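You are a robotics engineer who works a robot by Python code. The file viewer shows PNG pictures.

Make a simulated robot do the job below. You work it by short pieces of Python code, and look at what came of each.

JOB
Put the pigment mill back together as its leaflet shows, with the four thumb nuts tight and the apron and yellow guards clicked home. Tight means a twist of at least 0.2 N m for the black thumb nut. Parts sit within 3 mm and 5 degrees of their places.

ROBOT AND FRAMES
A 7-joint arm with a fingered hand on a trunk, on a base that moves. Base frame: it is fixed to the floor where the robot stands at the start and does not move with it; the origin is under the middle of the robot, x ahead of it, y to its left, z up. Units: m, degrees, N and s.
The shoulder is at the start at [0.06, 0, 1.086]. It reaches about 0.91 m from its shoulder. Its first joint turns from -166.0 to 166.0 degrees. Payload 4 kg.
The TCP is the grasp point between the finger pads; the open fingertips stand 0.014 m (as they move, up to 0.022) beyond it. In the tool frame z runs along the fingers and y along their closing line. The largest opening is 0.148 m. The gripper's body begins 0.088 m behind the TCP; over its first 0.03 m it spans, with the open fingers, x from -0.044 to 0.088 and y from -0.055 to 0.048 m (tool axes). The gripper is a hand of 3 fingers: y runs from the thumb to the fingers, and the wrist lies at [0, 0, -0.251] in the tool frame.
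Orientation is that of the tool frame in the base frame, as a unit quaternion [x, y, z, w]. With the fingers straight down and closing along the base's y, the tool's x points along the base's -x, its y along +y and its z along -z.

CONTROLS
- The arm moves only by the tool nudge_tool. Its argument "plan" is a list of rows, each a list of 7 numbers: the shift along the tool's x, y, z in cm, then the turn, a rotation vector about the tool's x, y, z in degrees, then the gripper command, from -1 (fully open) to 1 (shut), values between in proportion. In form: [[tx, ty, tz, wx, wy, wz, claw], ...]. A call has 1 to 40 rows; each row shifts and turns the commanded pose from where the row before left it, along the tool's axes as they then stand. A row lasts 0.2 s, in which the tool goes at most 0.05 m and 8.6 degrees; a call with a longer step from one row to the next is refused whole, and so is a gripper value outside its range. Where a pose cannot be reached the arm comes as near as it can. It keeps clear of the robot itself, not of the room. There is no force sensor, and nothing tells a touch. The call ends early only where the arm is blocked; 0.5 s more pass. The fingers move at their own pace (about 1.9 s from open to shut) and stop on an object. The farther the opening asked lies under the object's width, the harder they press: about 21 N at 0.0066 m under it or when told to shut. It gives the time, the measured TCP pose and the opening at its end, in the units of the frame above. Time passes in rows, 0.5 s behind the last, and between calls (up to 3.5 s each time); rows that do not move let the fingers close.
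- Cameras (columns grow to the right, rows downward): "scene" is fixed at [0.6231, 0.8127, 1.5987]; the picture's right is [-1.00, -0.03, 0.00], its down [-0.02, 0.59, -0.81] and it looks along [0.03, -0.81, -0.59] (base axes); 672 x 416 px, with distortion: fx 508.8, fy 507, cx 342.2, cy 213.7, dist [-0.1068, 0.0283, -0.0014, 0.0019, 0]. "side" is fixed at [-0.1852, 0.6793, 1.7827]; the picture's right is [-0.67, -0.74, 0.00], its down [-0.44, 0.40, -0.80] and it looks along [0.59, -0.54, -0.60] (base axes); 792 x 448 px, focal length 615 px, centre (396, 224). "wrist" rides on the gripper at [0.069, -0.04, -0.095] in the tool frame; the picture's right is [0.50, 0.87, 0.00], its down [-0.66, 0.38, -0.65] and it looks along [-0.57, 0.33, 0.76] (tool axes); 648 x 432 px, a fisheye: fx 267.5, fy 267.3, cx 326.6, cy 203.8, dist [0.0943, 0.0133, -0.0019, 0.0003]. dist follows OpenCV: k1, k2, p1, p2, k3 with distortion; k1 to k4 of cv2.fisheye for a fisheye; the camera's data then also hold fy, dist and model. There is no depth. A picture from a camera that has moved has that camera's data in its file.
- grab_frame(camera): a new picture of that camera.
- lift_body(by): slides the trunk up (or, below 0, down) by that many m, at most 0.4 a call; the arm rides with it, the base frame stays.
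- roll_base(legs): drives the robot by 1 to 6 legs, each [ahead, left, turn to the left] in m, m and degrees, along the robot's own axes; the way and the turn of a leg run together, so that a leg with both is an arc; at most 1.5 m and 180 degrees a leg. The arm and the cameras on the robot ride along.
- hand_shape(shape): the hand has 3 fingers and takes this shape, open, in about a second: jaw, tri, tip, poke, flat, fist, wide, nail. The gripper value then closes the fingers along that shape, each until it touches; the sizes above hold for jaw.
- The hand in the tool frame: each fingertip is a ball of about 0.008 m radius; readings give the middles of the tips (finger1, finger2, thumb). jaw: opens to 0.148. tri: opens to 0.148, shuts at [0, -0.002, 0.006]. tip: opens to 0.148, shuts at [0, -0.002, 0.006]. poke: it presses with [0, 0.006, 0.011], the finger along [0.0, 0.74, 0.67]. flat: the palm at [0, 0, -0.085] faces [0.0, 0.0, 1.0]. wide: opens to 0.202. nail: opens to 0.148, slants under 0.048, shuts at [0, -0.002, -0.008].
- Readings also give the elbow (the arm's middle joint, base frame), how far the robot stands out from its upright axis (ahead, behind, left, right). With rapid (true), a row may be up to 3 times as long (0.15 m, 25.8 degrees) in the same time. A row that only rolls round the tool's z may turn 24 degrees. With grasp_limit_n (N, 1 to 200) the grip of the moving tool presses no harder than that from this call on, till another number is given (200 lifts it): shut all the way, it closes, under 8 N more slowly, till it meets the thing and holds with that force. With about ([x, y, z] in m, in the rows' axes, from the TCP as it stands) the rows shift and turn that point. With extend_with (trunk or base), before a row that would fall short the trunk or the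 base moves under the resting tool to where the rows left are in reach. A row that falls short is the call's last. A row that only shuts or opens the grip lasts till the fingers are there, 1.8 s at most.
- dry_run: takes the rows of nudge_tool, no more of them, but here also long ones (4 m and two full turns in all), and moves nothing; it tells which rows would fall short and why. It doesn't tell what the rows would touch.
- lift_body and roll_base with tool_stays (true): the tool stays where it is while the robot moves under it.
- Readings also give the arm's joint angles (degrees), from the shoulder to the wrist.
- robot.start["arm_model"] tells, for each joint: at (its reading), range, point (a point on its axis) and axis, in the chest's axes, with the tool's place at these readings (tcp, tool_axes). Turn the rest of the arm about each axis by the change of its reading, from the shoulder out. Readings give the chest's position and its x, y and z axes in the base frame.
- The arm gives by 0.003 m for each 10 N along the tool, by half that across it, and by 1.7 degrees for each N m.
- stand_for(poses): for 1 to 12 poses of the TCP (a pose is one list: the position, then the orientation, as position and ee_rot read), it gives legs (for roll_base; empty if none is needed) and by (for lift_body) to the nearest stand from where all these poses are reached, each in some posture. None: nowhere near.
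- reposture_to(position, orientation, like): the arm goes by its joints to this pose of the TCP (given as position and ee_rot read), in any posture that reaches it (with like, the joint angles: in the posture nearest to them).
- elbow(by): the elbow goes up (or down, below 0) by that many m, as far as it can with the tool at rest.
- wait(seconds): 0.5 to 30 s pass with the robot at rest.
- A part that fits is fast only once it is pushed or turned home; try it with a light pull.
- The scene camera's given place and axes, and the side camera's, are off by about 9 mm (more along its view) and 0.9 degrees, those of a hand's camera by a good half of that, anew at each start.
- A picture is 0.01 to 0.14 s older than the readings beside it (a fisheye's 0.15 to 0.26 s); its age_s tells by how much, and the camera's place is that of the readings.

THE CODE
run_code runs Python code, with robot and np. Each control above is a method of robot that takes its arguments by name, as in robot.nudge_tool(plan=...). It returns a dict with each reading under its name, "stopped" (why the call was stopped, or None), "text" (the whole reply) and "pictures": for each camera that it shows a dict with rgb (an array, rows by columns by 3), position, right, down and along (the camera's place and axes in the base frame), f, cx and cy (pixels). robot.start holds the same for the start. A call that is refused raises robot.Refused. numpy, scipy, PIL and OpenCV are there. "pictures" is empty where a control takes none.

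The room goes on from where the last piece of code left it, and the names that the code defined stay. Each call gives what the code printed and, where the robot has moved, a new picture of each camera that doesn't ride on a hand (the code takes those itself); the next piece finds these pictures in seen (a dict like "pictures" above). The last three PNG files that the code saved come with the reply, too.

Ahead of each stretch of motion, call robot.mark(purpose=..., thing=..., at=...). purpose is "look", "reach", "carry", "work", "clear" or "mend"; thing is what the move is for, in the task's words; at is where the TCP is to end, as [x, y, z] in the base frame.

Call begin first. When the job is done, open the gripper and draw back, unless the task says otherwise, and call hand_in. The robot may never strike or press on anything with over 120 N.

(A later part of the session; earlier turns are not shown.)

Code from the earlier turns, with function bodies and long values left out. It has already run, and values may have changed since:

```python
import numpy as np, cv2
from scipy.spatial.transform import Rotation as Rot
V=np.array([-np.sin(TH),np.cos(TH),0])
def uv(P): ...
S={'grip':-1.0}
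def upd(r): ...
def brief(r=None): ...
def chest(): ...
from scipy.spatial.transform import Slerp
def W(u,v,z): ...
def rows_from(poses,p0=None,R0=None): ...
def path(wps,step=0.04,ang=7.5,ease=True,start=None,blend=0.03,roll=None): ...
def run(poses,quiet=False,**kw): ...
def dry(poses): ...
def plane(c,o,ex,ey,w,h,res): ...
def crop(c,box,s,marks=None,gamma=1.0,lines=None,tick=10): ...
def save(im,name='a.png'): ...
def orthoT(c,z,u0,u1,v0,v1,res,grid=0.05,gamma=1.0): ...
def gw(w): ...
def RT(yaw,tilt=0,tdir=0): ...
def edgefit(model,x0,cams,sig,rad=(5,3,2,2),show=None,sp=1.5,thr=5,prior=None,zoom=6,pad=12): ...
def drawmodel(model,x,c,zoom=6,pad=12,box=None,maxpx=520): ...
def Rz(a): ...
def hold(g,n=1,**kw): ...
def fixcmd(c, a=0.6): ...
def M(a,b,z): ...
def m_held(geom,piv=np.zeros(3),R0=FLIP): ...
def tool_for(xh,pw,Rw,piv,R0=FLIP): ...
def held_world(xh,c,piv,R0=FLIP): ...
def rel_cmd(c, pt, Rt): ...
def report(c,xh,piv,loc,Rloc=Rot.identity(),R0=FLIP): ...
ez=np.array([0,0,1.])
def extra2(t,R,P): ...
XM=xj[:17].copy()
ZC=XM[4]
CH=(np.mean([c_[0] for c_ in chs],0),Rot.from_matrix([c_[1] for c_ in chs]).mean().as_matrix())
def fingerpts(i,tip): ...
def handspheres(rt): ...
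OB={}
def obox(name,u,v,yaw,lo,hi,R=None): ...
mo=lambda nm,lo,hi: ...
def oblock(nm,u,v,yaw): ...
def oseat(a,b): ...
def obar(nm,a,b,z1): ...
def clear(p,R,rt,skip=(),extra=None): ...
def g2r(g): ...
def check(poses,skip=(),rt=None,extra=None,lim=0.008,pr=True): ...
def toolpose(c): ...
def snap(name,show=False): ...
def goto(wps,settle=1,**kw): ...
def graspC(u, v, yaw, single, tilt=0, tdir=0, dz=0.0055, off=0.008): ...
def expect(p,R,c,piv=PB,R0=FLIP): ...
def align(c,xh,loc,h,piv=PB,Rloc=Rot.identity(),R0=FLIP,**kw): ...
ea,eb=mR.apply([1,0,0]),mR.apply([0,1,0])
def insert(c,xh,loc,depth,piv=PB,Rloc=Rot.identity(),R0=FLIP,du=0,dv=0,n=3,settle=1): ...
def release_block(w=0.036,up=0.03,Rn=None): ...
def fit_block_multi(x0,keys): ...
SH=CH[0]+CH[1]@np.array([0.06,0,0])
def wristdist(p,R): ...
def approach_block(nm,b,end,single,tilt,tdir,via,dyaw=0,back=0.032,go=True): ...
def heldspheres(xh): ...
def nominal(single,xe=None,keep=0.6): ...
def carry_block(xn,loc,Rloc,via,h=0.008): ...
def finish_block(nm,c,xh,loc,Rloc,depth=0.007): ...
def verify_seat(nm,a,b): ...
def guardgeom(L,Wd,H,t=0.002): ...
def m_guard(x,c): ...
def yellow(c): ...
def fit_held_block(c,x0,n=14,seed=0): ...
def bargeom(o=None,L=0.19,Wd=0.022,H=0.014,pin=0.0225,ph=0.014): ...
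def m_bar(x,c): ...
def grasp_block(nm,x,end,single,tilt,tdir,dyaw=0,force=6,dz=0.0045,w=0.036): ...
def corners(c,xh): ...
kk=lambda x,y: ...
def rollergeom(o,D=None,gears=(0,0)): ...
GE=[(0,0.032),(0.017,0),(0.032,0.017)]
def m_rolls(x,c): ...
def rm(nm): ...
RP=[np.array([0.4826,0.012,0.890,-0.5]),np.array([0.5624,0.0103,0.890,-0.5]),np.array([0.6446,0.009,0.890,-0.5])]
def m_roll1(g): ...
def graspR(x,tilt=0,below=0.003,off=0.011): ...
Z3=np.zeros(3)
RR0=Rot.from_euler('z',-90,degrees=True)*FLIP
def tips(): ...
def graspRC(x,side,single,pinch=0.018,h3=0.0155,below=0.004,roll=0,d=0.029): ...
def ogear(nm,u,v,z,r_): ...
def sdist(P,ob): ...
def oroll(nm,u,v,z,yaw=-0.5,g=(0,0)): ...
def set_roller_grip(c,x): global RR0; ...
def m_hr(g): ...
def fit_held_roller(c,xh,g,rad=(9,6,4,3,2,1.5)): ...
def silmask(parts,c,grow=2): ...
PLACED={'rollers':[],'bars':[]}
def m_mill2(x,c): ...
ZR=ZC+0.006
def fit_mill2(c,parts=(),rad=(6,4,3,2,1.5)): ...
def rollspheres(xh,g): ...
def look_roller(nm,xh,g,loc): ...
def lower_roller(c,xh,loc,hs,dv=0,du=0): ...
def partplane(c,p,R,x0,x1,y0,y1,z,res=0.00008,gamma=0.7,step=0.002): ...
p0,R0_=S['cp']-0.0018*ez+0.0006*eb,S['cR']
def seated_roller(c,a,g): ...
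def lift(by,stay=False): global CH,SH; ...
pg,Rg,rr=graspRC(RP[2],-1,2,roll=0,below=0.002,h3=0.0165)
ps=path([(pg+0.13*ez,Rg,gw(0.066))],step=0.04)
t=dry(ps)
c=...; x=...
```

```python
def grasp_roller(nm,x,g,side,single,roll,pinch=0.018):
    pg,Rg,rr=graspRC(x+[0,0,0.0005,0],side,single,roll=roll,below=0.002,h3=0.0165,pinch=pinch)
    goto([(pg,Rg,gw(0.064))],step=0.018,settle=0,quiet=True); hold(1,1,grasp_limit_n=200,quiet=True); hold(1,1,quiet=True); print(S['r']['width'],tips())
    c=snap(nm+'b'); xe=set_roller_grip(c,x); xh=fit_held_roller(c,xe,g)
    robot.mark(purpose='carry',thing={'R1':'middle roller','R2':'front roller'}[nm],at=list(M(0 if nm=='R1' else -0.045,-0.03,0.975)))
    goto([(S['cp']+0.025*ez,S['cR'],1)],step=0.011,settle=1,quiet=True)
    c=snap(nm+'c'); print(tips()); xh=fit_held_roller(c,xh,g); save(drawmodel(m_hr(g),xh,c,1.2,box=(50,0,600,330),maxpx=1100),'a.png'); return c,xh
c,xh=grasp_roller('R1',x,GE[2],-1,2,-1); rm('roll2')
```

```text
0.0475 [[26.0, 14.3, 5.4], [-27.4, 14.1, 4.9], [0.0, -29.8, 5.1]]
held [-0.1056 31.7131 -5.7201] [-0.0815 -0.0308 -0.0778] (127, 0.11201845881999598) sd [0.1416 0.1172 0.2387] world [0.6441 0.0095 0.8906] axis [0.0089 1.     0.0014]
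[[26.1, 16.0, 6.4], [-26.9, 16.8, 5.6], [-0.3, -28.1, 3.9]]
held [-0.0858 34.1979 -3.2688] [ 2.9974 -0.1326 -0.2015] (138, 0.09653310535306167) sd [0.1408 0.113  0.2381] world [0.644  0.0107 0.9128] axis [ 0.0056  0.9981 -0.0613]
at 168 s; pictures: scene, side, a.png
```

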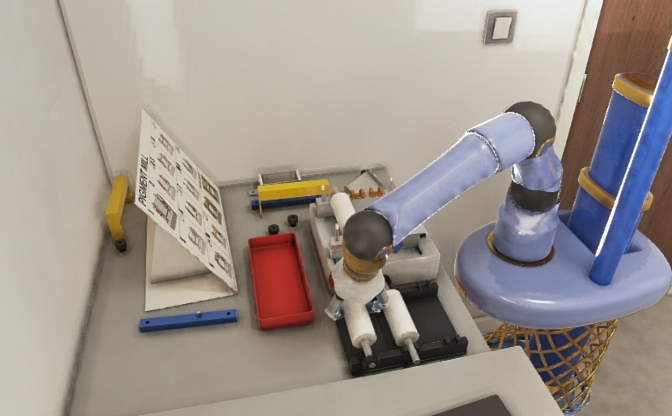

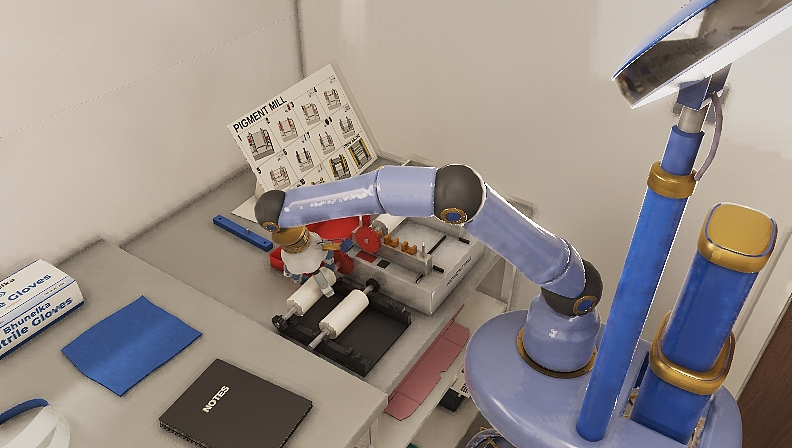

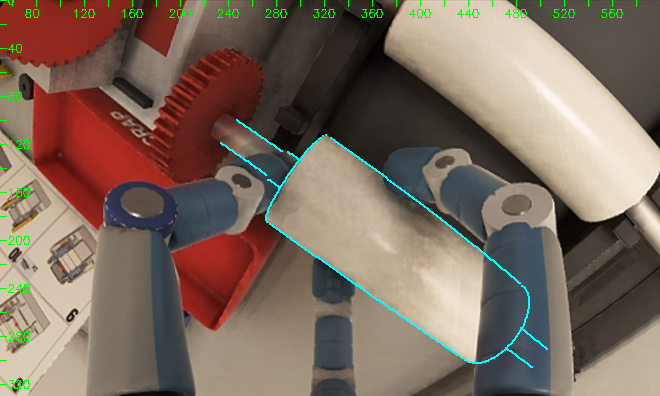

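```python
import inspect
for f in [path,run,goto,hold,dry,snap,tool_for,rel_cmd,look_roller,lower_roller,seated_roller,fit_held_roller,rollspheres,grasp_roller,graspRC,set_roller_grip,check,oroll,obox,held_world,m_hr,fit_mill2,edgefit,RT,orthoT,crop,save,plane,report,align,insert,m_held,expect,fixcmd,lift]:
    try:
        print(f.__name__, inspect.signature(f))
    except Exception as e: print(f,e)
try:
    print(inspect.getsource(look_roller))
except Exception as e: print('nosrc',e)
print(brief() if callable(brief) else None)
print(list(OB.keys()) if isinstance(OB,dict) else OB)
```

```text
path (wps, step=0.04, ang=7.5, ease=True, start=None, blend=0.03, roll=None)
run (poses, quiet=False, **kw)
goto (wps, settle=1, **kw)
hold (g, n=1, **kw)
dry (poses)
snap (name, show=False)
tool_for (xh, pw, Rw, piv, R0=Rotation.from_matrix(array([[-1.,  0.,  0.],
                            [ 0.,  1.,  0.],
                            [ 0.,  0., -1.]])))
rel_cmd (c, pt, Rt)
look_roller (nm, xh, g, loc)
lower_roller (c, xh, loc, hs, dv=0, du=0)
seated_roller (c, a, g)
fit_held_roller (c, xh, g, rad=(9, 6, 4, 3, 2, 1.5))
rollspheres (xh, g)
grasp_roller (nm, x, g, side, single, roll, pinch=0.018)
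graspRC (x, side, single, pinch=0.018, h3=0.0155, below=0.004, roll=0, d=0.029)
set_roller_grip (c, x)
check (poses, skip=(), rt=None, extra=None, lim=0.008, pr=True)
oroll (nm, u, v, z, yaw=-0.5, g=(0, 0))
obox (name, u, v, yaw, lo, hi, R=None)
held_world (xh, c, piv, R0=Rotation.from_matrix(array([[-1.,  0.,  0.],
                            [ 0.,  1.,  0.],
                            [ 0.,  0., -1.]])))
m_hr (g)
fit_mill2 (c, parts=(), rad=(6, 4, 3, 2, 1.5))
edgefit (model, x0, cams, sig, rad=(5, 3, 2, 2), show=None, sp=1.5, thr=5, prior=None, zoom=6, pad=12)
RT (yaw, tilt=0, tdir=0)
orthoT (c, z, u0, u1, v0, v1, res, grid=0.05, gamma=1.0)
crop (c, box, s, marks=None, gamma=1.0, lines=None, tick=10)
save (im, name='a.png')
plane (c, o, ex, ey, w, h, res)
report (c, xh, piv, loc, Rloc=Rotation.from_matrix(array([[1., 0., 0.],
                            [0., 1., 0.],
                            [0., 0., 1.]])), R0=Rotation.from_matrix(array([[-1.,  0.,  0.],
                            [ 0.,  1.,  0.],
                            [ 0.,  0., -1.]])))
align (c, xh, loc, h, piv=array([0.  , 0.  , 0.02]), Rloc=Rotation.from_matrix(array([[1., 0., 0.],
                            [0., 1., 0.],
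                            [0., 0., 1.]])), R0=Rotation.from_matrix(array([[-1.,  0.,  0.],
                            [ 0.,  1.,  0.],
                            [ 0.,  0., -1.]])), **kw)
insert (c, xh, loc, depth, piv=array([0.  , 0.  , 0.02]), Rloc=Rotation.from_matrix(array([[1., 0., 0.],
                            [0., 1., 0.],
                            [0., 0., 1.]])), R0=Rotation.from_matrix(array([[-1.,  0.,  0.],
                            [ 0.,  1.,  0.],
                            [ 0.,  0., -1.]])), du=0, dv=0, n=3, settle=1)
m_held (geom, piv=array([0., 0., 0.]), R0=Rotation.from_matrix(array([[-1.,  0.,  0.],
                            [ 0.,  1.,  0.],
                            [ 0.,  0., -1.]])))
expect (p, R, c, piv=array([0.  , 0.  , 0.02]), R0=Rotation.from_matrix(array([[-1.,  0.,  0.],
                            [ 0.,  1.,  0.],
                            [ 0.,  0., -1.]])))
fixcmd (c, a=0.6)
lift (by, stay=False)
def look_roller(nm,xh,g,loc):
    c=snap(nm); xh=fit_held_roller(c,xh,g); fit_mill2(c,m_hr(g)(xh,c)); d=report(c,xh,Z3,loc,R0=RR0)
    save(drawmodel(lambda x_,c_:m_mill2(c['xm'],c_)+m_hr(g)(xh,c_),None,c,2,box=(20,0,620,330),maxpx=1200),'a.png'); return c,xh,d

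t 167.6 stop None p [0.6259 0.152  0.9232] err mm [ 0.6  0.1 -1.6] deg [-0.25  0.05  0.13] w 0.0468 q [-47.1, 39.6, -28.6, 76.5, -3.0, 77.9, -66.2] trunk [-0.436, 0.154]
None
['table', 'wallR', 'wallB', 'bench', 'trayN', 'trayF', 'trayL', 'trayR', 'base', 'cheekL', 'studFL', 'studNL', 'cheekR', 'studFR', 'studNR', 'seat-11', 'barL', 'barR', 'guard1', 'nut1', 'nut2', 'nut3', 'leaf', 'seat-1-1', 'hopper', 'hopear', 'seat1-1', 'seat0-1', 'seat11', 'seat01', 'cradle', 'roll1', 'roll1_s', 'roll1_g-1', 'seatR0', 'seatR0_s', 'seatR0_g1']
at 168 s; pictures: none, as the robot has not moved
```

```python
c=snap('R1d'); print(tips()); xh=fit_held_roller(c,xh,GE[2]); save(drawmodel(m_hr(GE[2]),xh,c,1.2,box=(50,0,600,330),maxpx=1100),'a.png')
```

```text
[[26.1, 16.0, 6.4], [-26.9, 16.8, 5.6], [-0.3, -28.1, 3.9]]
held [-0.0999 34.2003 -3.2487] [ 3.1065 -0.1637 -0.1204] (139, 0.09833528458497098) sd [0.1401 0.1161 0.2374] world [0.644  0.0107 0.9128] axis [ 0.0067  0.998  -0.0632]
at 168 s; pictures: a.png
```

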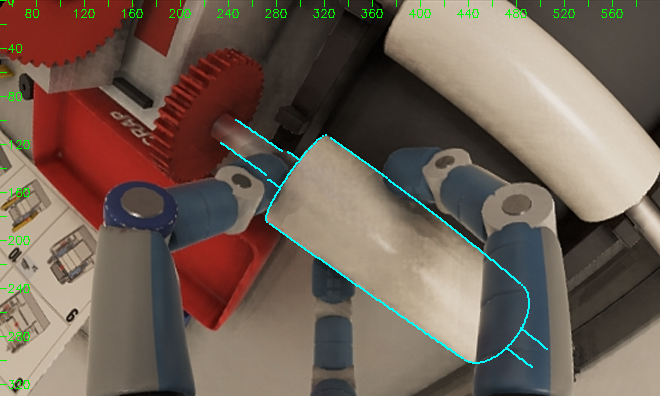

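```python
g=GE[2]; mR=Rz(XM[2]); 
p0,Rw0=held_world(xh,c,Z3,RR0)
def plan_roller(c,xh,a,roll,h=0.019):
    Rw=mR*Rot.from_euler('y',-roll,degrees=True)
    pA,RA=rel_cmd(c,*tool_for(xh,M(a,0,ZR+h),Rw,Z3,RR0))
    return pA,RA,Rw
for roll in (0,20,30,37):
    pA,RA,Rw=plan_roller(c,xh,0,roll)
    print(roll,uv(pA),wristdist(pA,RA))
    rt=np.array([0.0306,0.0317,0.028])
    for h in (0,-0.014,-0.019):
        cl=clear(pA+h*ez,RA,rt); print('  ',h,{k:round(v*1000,1) for k,v in cl.items() if v<0.008})
    cl=clear(pA-0.014*ez,RA,rt+0.006); print('  open',{k:round(v*1000,1) for k,v in cl.items() if v<0.008})
```

```text
0 [ 0.559  -0.2717  0.9936] 0.45087377005616747
   0 {'seatR0': np.float64(-5.2)}
   -0.014 {'seat0-1': np.float64(4.1), 'seatR0': np.float64(-15.5), 'seatR0_s': np.float64(0.0)}
   -0.019 {'seat0-1': np.float64(-0.1), 'seatR0': np.float64(-19.1), 'seatR0_s': np.float64(-3.6)}
  open {'seat0-1': np.float64(4.8), 'seatR0': np.float64(-19.7), 'seatR0_s': np.float64(-4.2)}
20 [ 0.5561 -0.2716  0.9932] 0.37309277915006295
   0 {'seatR0': np.float64(2.7)}
   -0.014 {'seat0-1': np.float64(3.4), 'seatR0': np.float64(-7.4)}
   -0.019 {'seat0-1': np.float64(-0.7), 'seatR0': np.float64(-10.0), 'seatR0_s': np.float64(5.5)}
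  open {'seat0-1': np.float64(3.9), 'seatR0': np.float64(-10.9), 'seatR0_s': np.float64(4.6)}
30 [ 0.5548 -0.2716  0.9926] 0.33133064928478945
   0 {'seatR0': np.float64(7.4)}
   -0.014 {'seat0-1': np.float64(2.6), 'seatR0': np.float64(-3.4)}
   -0.019 {'seat0-1': np.float64(-1.3), 'seatR0': np.float64(-6.4)}
  open {'seat0-1': np.float64(2.9), 'seatR0': np.float64(-5.6)}
37 [ 0.5539 -0.2716  0.992 ] 0.30149751465324987
   0 {}
   -0.014 {'seat0-1': np.float64(1.9), 'seatR0': np.float64(-0.2)}
   -0.019 {'seat0-1': np.float64(-1.9), 'seatR0': np.float64(-3.4)}
  open {'seat0-1': np.float64(1.9), 'seatR0': np.float64(-1.7)}
at 168 s; pictures: none, as the robot has not moved
```

```python
def carry_roller(c,xh,a,roll,h=0.019,ztop=1.04):
    p0,Rw0=held_world(xh,c,Z3,RR0); mR=Rz(XM[2]); q0=uv(p0); q1=uv(M(a,0,0))
    def T(u,v,z,r): 
        pt,Rt=rel_cmd(c,*tool_for(xh,W(u,v,z),mR*Rot.from_euler('y',-r,degrees=True),Z3,RR0)); return (pt,Rt,1)
    wps=[T(q0[0],q0[1],0.97,0),T(q0[0]*0.8+q1[0]*0.2,q0[1]-0.03,ztop,roll*0.25),T(q1[0],q1[1]+0.0,ztop,roll),T(q1[0],q1[1],ZR+h,roll)]
    return path(wps,step=0.028,ang=5,blend=0.04)
ps=carry_roller(c,xh,0,40)
check(ps,skip=('cradle',),rt=rt,extra=rollspheres(xh,g),lim=0.012); print(len(ps)); dry(ps)
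```

```text
clearance mm {'cheekL': (11.0, 15), 'cheekR': (4.2, 15), 'seat1-1': (11.5, 15), 'seat0-1': (6.0, 15), 'seat01': (6.6, 15), 'seatR0': (5.1, 15), 'seatR0_s': (11.2, 15), 'seatR0_g1': (0.8, 15)}
16
dry: every row is in reach
fingertips at the last pose, as now bent (base frame): [[0.591, -0.103, 0.966], [0.63, -0.092, 1.0], [0.611, -0.14, 0.995]]
at 168 s; pictures: scene, side
```

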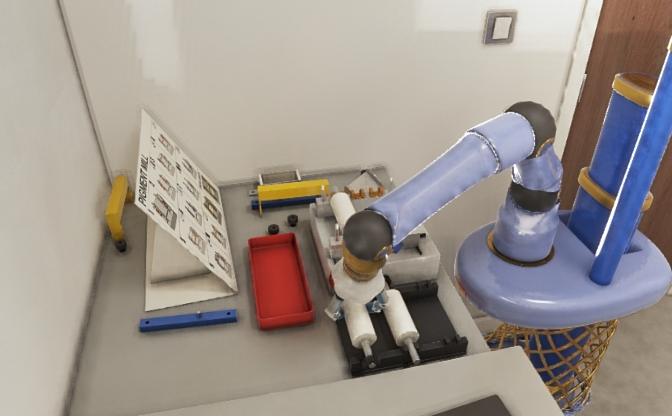

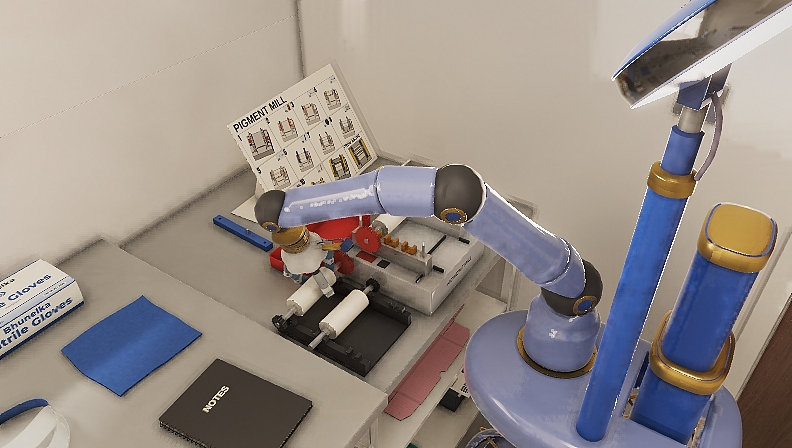

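```python
robot.mark(purpose='carry',thing='middle roller',at=list(M(-0.006,-0.033,0.975)))
ps=carry_roller(c,xh,0,40,h=0.023)
run(ps+[ps[-1]]*2)
loc=np.array([0,0,ZR]); print(tips())
c,xh,d=look_roller('R1e',xh,g,loc)
```

```text
t 171.5 stop None p [ 0.6077 -0.1119  0.9941] err mm [ 1.5  0.8 -1.7] deg [ 0.11 -0.06 -0.16] w 0.0454 q [-45.8, -20.4, -37.0, 140.8, -68.7, 38.7, -25.1] trunk [-0.436, 0.154]
[[27.9, 15.7, 5.7], [-25.3, 17.4, 5.0], [-0.1, -25.7, 4.3]]
held [ 2.9151 34.2847 -3.4474] [ 3.1213 -1.1829 -2.7391] (118, 0.15089822748453519) sd [0.2018 0.1546 0.3111] world [ 0.5578 -0.2375  0.9865] axis [-0.0247  0.9994 -0.025 ]
mill [-1.323   1.2351] 0.1746059858989525 -0.404741481687351 [-0.0804  0.0649] (415, 0.25061718002805916)
part vs seat mm [-0.86 -0.28 22.18] deg [ -0.64 -40.24   2.27]
at 172 s; pictures: scene, side, a.png
```

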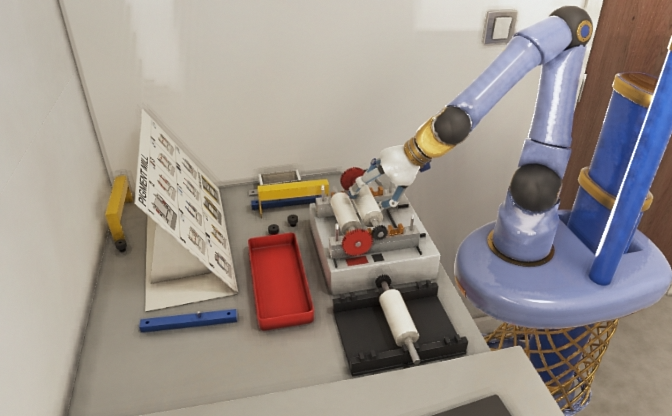

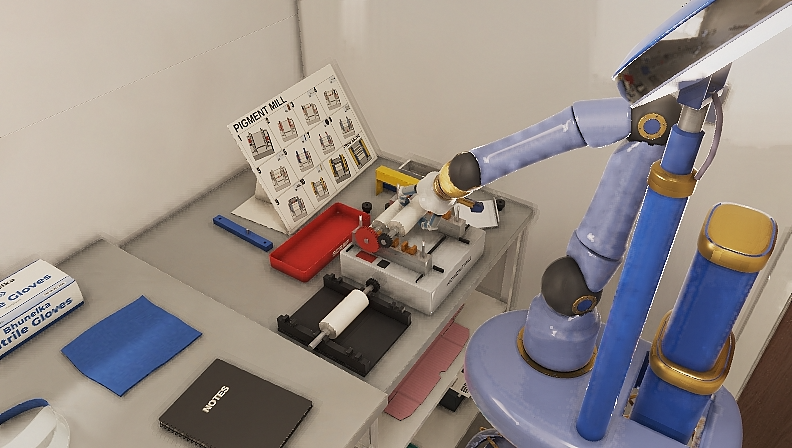

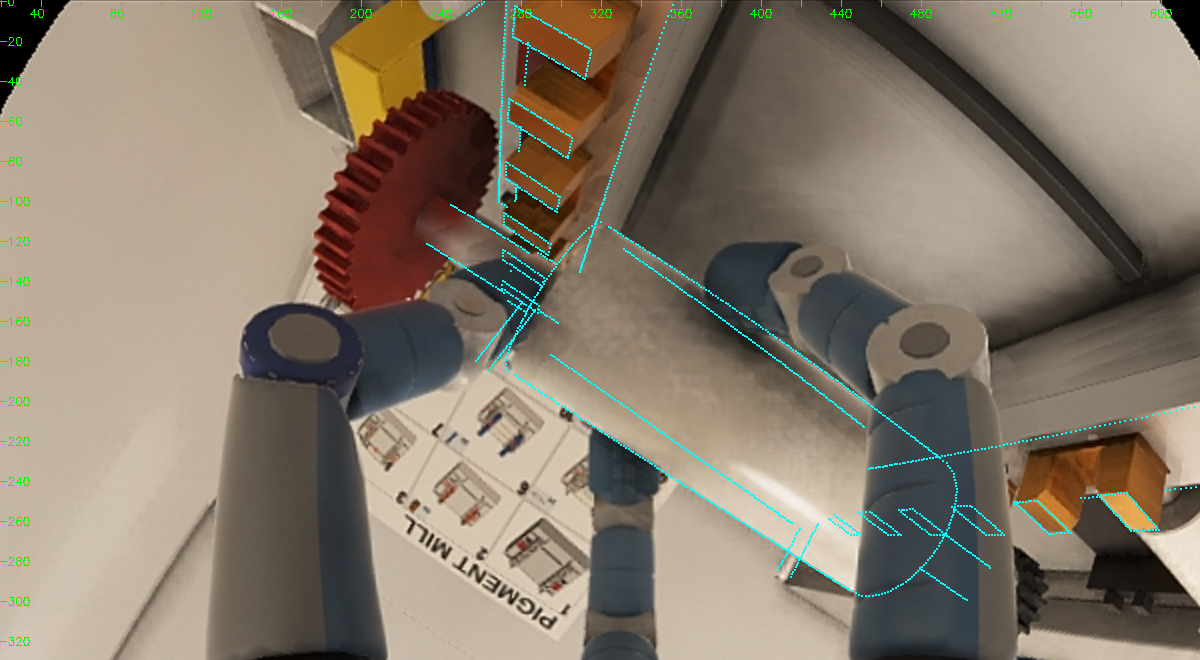

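```python
robot.mark(purpose='carry',thing='middle roller',at=list(M(-0.006,-0.033,0.975)))
lower_roller(c,xh,loc,[0.021,0.017,0.013,0.010,0.0075,0.006,0.006,0.006],dv=-0.0005,du=-0.0002)
print(tips()); c,xh,d=look_roller('R1f',xh,g,loc); print((c['P']-c['cp'])*1000)
```

```text
t 173.2 stop None p [ 0.6061 -0.112   0.9775] err mm [ 0.2  1.1 -1.3] deg [-0.1  -0.37  0.39] w 0.0451 q [-44.5, -18.0, -37.4, 142.6, -71.5, 35.5, -19.7] trunk [-0.436, 0.154]
[[27.8, 17.0, 6.2], [-25.9, 17.0, 4.3], [-0.1, -25.7, 4.3]]
held [ 2.0206 35.2928 -3.9191] [ 3.2769 -0.7438 -1.6045] (113, 0.12043657637169619) sd [0.1522 0.121  0.2729] world [ 0.5581 -0.2373  0.9706] axis [0.0187 0.9998 0.006 ]
mill [-1.6628  1.2538] -0.06567627490650996 0.26173474149159454 [-0.1792 -0.4412] (360, 0.2383843550141206)
part vs seat mm [-0.02 -0.15  5.64] deg [  0.37 -39.92  -0.54]
[ 0.133   0.0106 -1.5603]
at 173 s; pictures: scene, side, a.png
```

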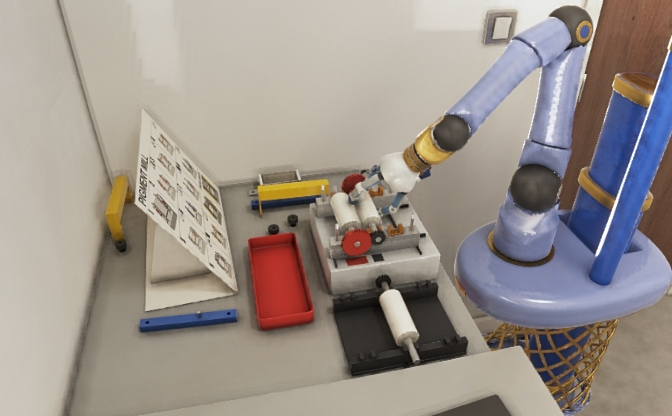

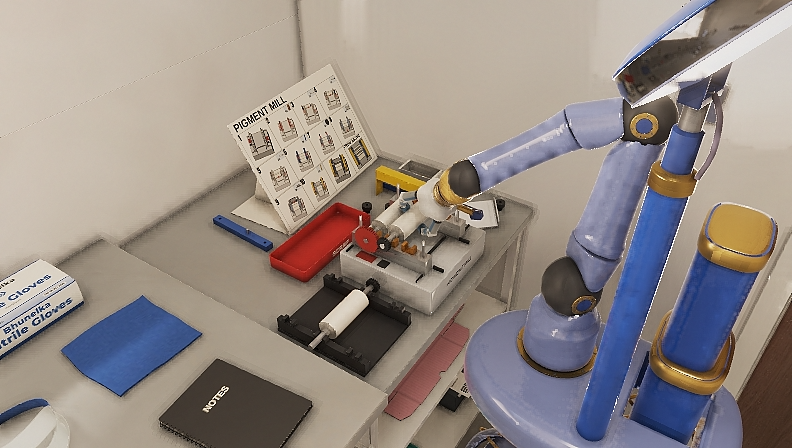

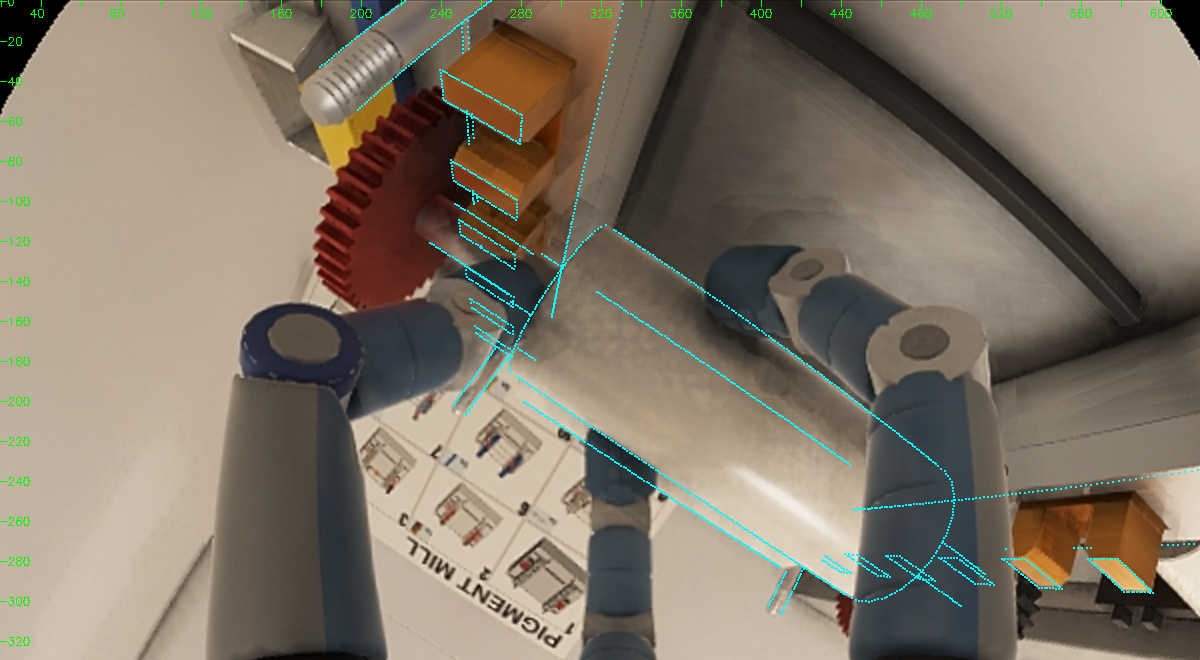

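```python
lower_roller(c,xh,loc,[0.0045,0.003,0.003],dv=-0.0003,du=-0.0002)
robot.mark(purpose='clear',thing='middle roller',at=list(S['cp']+S['cR'].apply([0,0,-0.05])))
hold(gw(0.052),1); print(tips())
c=snap('R1g'); save(crop(c,(100,0,620,330),2),'a.png')
```

```text
t 174.0 stop None p [ 0.6062 -0.1133  0.9759] err mm [ 0.2 -0.  -0.6] deg [ 0.18 -0.1   0.28] w 0.0456 q [-44.4, -17.5, -37.4, 142.8, -72.0, 35.2, -19.4] trunk [-0.436, 0.154]
t 175.3 stop None p [ 0.606  -0.1132  0.9757] err mm [ 0.   0.1 -0.8] deg [ 0.07 -0.11  0.24] w 0.0528 q [-44.4, -17.4, -37.4, 142.8, -72.1, 35.1, -19.3] trunk [-0.436, 0.154]
[[31.2, 18.5, 6.3], [-28.3, 17.8, 5.5], [-0.1, -28.5, 4.8]]
at 175 s; pictures: scene, side, a.png
```

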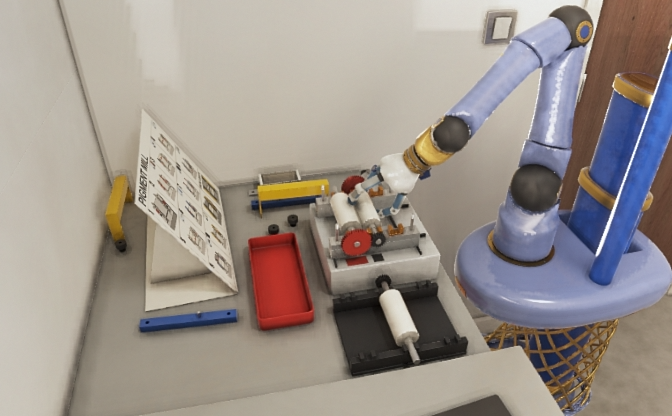

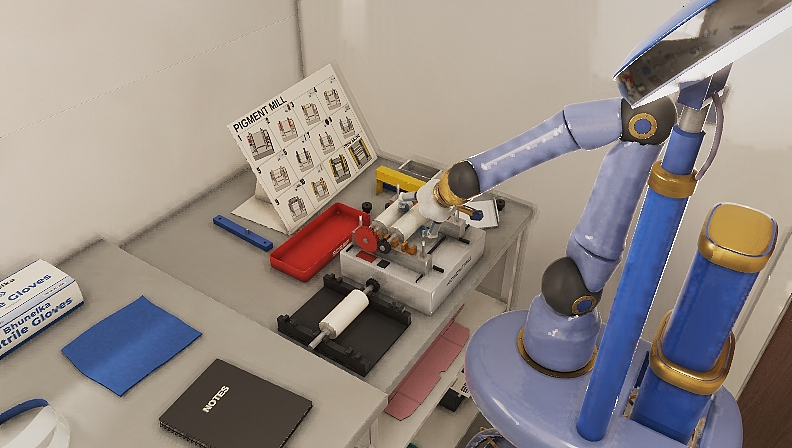

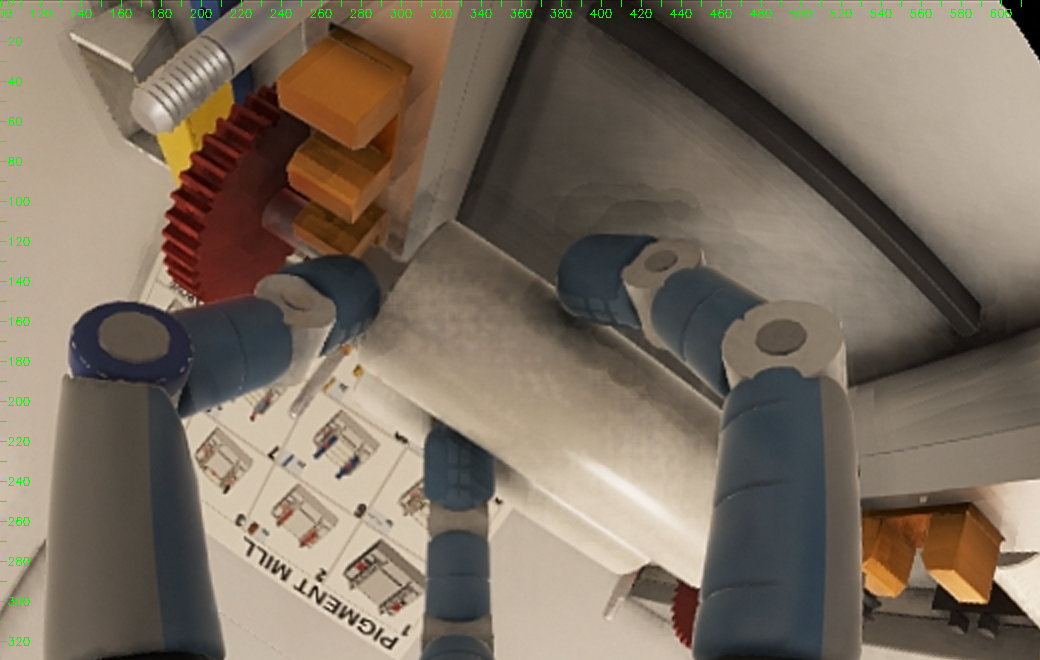

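```python
Rw=mR*Rot.from_euler('y',-40,degrees=True); nb=Rw.apply([0,0,1]); print(uv(nb))
p1=S['cp']+0.012*nb; p2=S['cp']+0.05*nb+0.005*ez
goto([(p1,S['cR'],gw(0.056)),(p2,S['cR'],gw(0.064))],step=0.02,settle=2,blend=0.01)
c=snap('R1h'); 
PLACED['rollers'].append((0.0,GE[2])); fit_mill2(c); im=seated_roller(c,0.0,GE[2]); save(im,'a.png')
q=uv(M(0,0,ZR)); oroll('seatR1',q[0],q[1],ZR,XM[2],GE[2])
x=RP[1].copy(); pg,Rg,rr=graspRC(x+[0,0,0.0005,0],-1,2,roll=0,below=0.002,h3=0.0165,pinch=0.0155); print(rr,uv(pg))
ph=pg+0.04*ez
wps=[(W(0.53,-0.2,1.06),Slerp([0,1],Rot.concatenate([S['cR'],Rg]))(0.3),gw(0.064)),(W(uv(pg)[0],uv(pg)[1]-0.02,1.04),Rg,gw(0.064)),(ph,Rg,gw(0.064))]
ps=path(wps,step=0.04,ang=7,blend=0.06); check(ps,lim=0.02); dry(ps); check([(pg,Rg,gw(0.064))],lim=0.01)
```

```text
[-0.6427  0.0071  0.766 ]
t 177.4 stop None p [ 0.5758 -0.1211  1.0194] err mm [ 0.9  0.5 -0.4] deg [ 0.22 -0.11  0.17] w 0.0641 q [-45.5, -30.0, -31.8, 141.8, -64.0, 48.5, -29.0] trunk [-0.436, 0.154]
mill [-0.8315  0.9206] -0.08963226758730802 1.2042753419150782 [-0.1244 -0.1344] (747, 0.3361012066758713)
roller in mill mm [0.1073 0.6151 7.1152] [-0.0039 -0.2194] (145, 0.13722536790501635)
[0.0334 0.0334 0.0332] [ 0.5629 -0.0187  0.9006]
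clearance mm {}
dry: every row is in reach
fingertips at the last pose, as now bent (base frame): [[0.51, 0.14, 0.927], [0.577, 0.158, 0.927], [0.558, 0.096, 0.949]]
clearance mm {'roll1': (3.7, 0), 'roll1_s': (4.3, 0)}
at 177 s; pictures: scene, side, a.png
```

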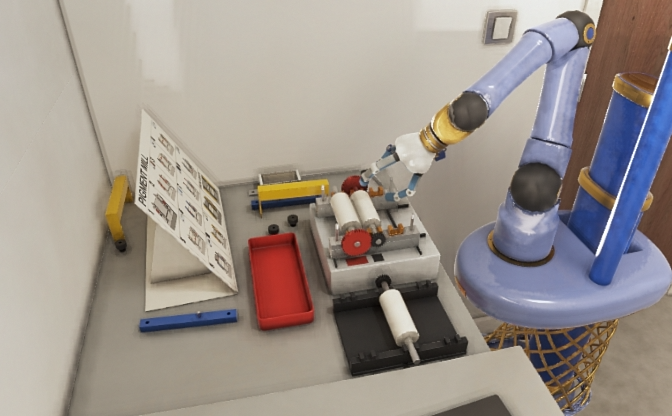

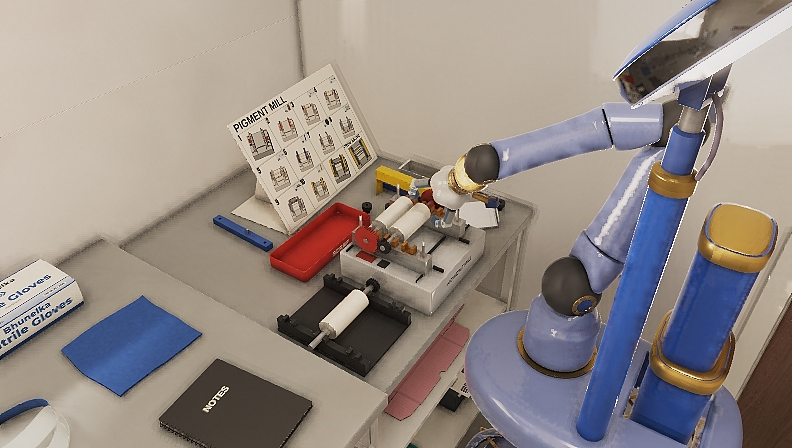

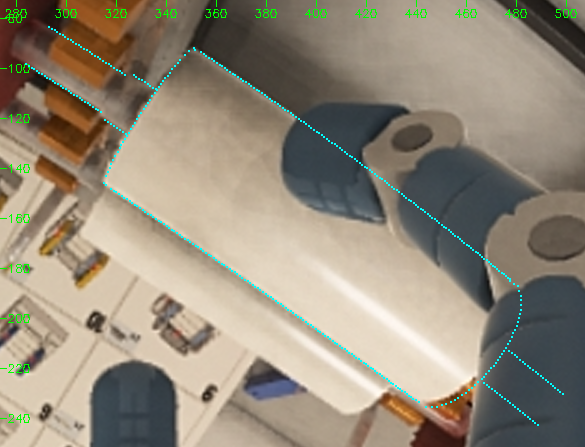

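```python
ZR=XM[4]+0.007
robot.mark(purpose='reach',thing='front roller',at=list(pg))
run(ps+[ps[-1]]*2)
c=snap('R2a'); g=GE[1]
x,sd=edgefit(m_roll1(g),RP[1],[c],[.003,.003,.0015,1],rad=(6,4,3,2,1.5),sp=2); print(x,sd,edgefit.q)
save(drawmodel(m_roll1(g),x,c,1.5,box=(100,0,600,330),maxpx=1100),'a.png')
```

```text
t 180.1 stop None p [0.5493 0.1336 0.9389] err mm [ 2.1  0.2 -1.7] deg [-0.23  0.15 -0.1 ] w 0.064 q [-55.0, 26.1, -27.5, 94.7, -7.4, 73.1, -57.7] trunk [-0.436, 0.154]
[ 0.562   0.011   0.89   -0.5483] [0.0001 0.0001 0.0002 0.0699] (150, 0.0822504399483091)
at 180 s; pictures: scene, side, a.png
```

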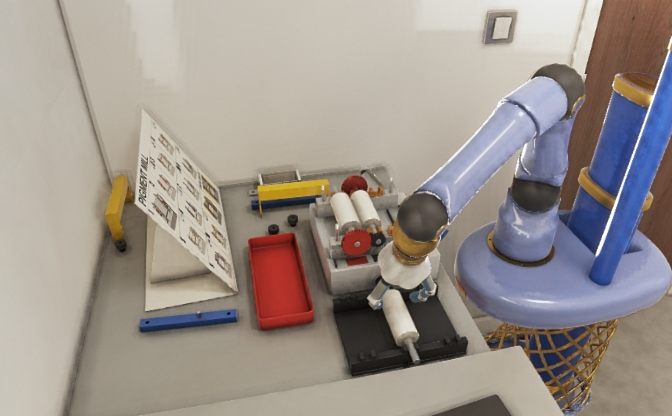

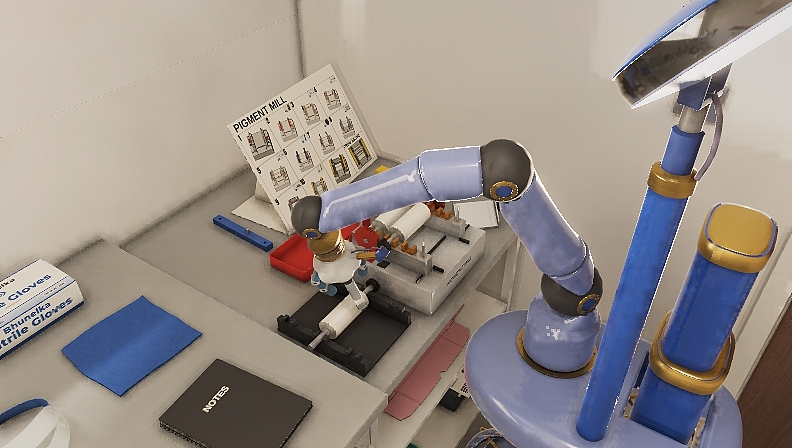

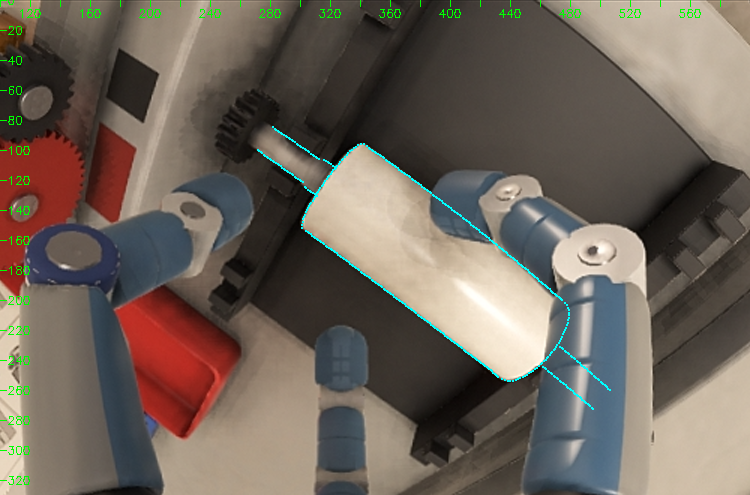

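```python
print((c['P']-c['cp'])*1000); fixcmd(c,0.8)
c,xh=grasp_roller('R2',x,g,-1,2,0,pinch=0.0155)
```

```text
[ 1.0429  0.3486 -1.6582]
0.0486 [[26.8, 15.5, 4.4], [-25.7, 14.2, 4.7], [0.1, -31.0, 4.4]]
held [ 0.3154 31.3215 -2.9304] [-0.1192  0.0481 -0.1328] (124, 0.09429832224811802) sd [0.1336 0.1076 0.2314] world [0.5624 0.0114 0.8909] axis [0.0077 1.     0.0021]
[[24.7, 11.7, 5.5], [-25.3, 11.6, 4.8], [0.0, -25.5, 3.7]]
held [ 0.9382 34.0687  6.2979] [ 8.6916 -0.3759 -1.2896] (122, 0.1636003838178408) sd [0.4686 0.2306 0.6644] world [0.5619 0.0108 0.908 ] axis [-0.0132  0.9881 -0.1531]
at 184 s; pictures: scene, side, a.png
```

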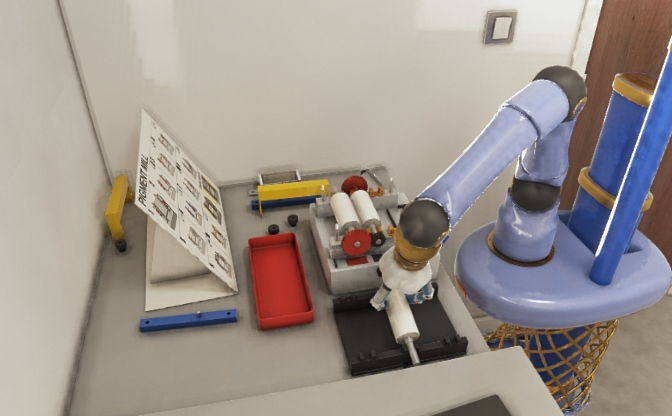

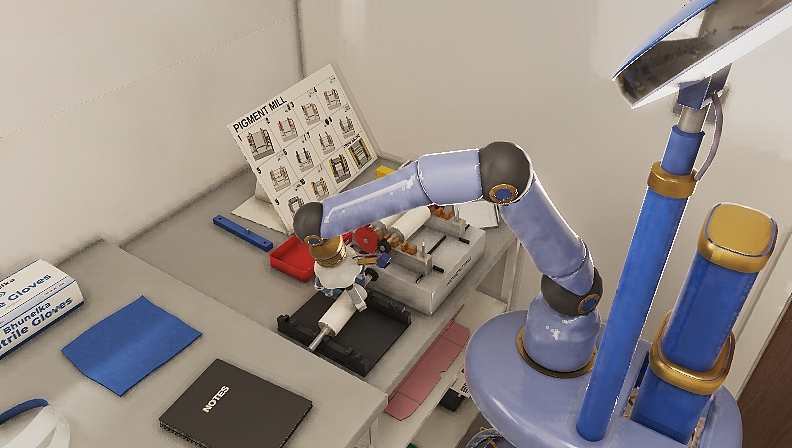

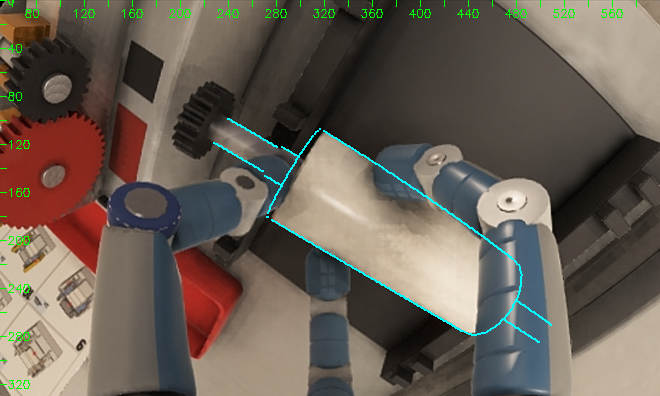

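```python
c=snap('R2d'); print(tips()); xh=fit_held_roller(c,xh+[0,0.003,0,0,0,0],g)
def tips_on(c,xh):
    p,R=held_world(xh,c,Z3,RR0); T=np.array(S['r']['fingertips']); return R.inv().apply(c['P']+c['Rt'].apply(T)-p)*1000
print(tips_on(c,xh))
save(drawmodel(m_hr(g),xh,c,2,box=(150,40,620,330),maxpx=1200),'a.png')
save(crop(seen['side'],(280,230,420,380),6),'b.png')
save(crop(seen['scene'],(340,250,480,390),6),'c.png')
```

```text
[[24.7, 11.7, 5.5], [-25.3, 11.6, 4.8], [0.0, -25.5, 3.7]]
held [ 0.2858 36.3736  6.7049] [10.0424 -0.1301 -0.4541] (125, 0.102523688551588) sd [0.3728 0.1775 0.5338] world [0.5626 0.0128 0.9068] axis [ 0.002   0.9843 -0.1763]
[[-24.5618 -23.7926   6.0766]
 [ 25.4366 -24.0414   6.8545]
 [ -0.0853 -60.0253  15.3106]]
at 184 s; pictures: a.png, b.png, c.png
```

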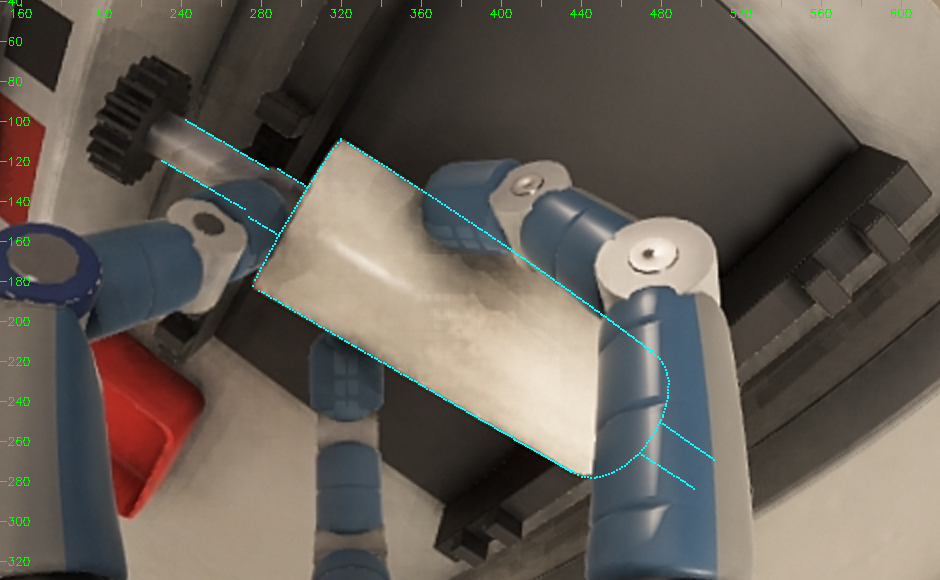

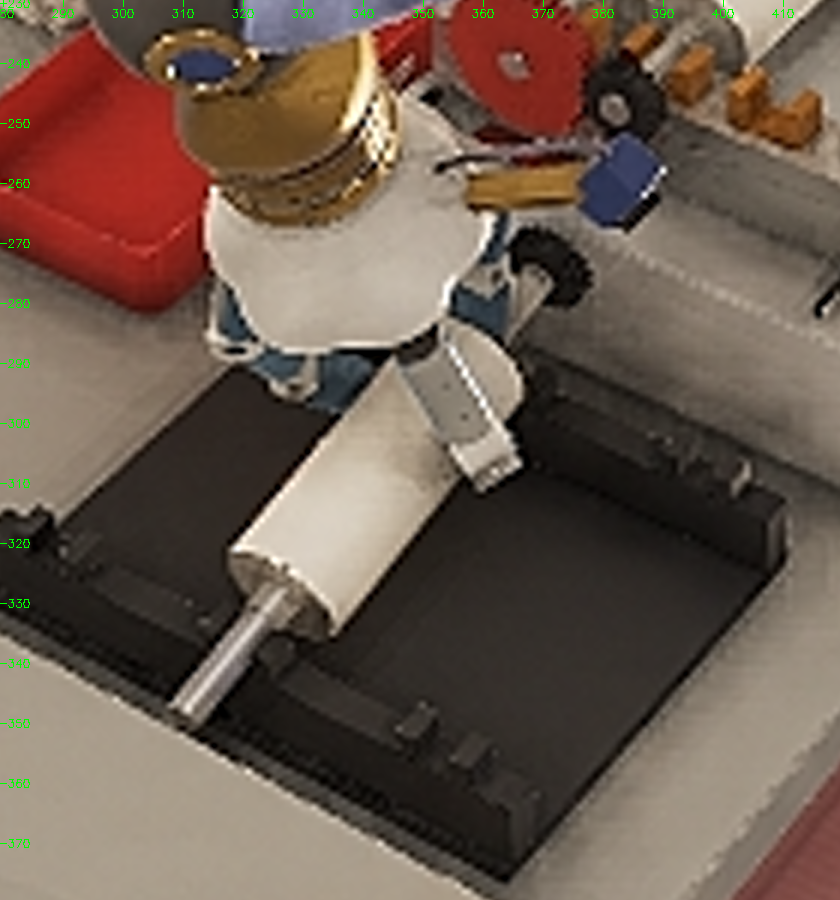

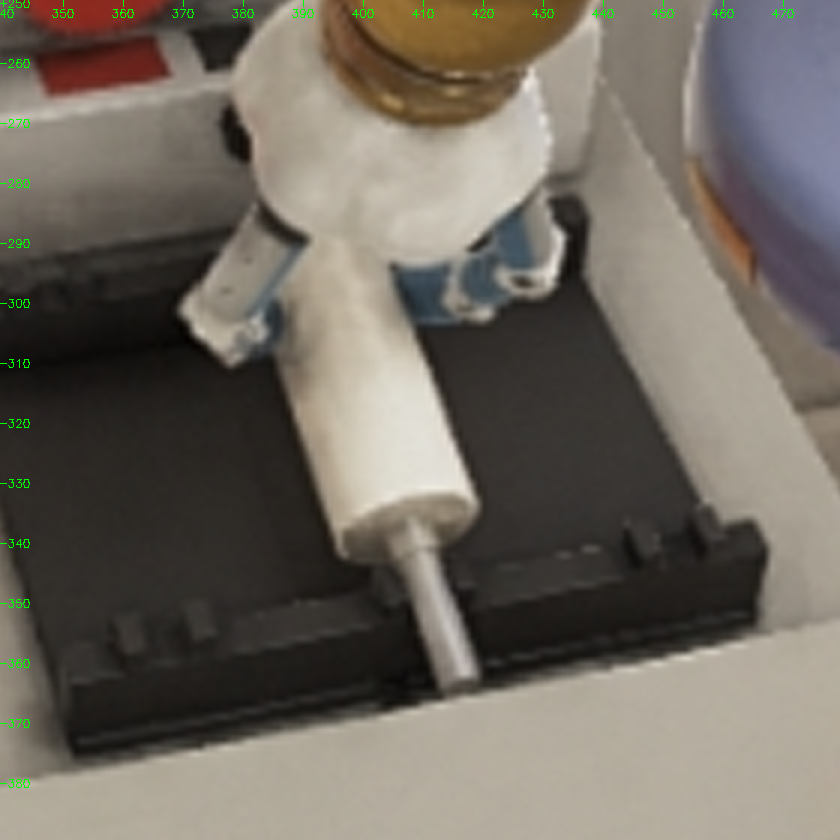

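```python
robot.mark(purpose='mend',thing='front roller',at=list(pg))
pt,Rt=rel_cmd(c,*tool_for(xh,W(x[0],x[1]+0.0005,0.8908+0.0005),Rz(x[3]),Z3,RR0))
goto([(pt,Rt,1)],step=0.008,ang=4,settle=0,quiet=True); hold(gw(0.062),1); print(tips())
c=snap('R2e'); x2,sd=edgefit(m_roll1(g),x,[c],[.003,.003,.0015,1],rad=(6,4,3,2,1.5),sp=2); print(x2,sd,edgefit.q)
save(drawmodel(m_roll1(g),x2,c,1.5,box=(100,0,600,330),maxpx=1100),'a.png')
for below,pinch in ((0.006,0.014),(0.008,0.012)):
    pg,Rg,rr=graspRC(x2,-1,2,roll=0,below=below,h3=0.016,pinch=pinch,d=0.027); print(below,pinch,rr,uv(pg))
    check([(pg,Rg,gw(0.062))],lim=0.006)
    R0_=Rg.inv()*Rz(x2[3]); xe=np.r_[Rg.inv().apply(W(*x2[:3])-pg),0,0,0]
    for roll in (25,30,35,40,45,50):
        pA,RA=tool_for(xe,M(-0.045,0,ZR+0.004),mR*Rot.from_euler('y',-roll,degrees=True),Z3,R0_)
        cl=clear(pA,RA,rr); print('  ',roll,round(wristdist(pA,RA),3),{k:round(float(v)*1000,1) for k,v in cl.items() if v<0.006})
```

```text
t 186.8 stop None p [0.5469 0.1301 0.9039] err mm [0.7 0.8 0.4] deg [-0.03 -0.26  0.3 ] w 0.0623 q [-51.0, 23.0, -26.6, 103.3, -0.5, 61.0, -63.2] trunk [-0.436, 0.154]
[[33.9, 18.6, 5.9], [-34.5, 20.0, 5.9], [-0.6, -38.8, 6.4]]
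[ 0.5631  0.0121  0.8911 -0.5631] [0.0001 0.0001 0.0002 0.0604] (171, 0.08976463908710056)
0.006 0.014 [0.0304 0.0304 0.0374] [ 0.5629 -0.0134  0.8965]
clearance mm {'roll1': (-3.2, 0), 'roll1_s': (1.8, 0)}
   25 0.302 {'seat-1-1': 4.4, 'seatR1': -9.3}
   30 0.283 {'seat-1-1': 3.8, 'seatR1': -7.6}
   35 0.262 {'studNR': 4.8, 'seat-1-1': 3.1, 'seatR1': -5.6}
   40 0.242 {'studNR': 2.8, 'seat-1-1': 2.3, 'seatR1': -3.5}
   45 0.222 {'studNR': 1.6, 'seat-1-1': 1.5, 'seatR1': -1.3}
   50 0.203 {'studNR': 0.9, 'seat-1-1': 0.6, 'seatR1': 1.0}
0.008 0.012 [0.0298 0.0298 0.0404] [ 0.5629 -0.0109  0.8945]
clearance mm {'roll1': (-6.0, 0), 'roll1_s': (0.5, 0)}
   25 0.303 {'seat-1-1': 4.4, 'seatR1': -10.6, 'seatR1_s': 4.9}
   30 0.283 {'seat-1-1': 3.8, 'seatR1': -9.1}
   35 0.263 {'studNR': 5.7, 'seat-1-1': 3.1, 'seatR1': -7.4}
   40 0.244 {'studNR': 3.9, 'seat-1-1': 2.3, 'seatR1': -5.4}
   45 0.224 {'studNR': 2.9, 'seat-1-1': 1.5, 'seatR1': -3.3}
   50 0.205 {'studNR': 2.3, 'seat-1-1': 0.6, 'seatR1': -1.0}
at 187 s; pictures: scene, side, a.png
```

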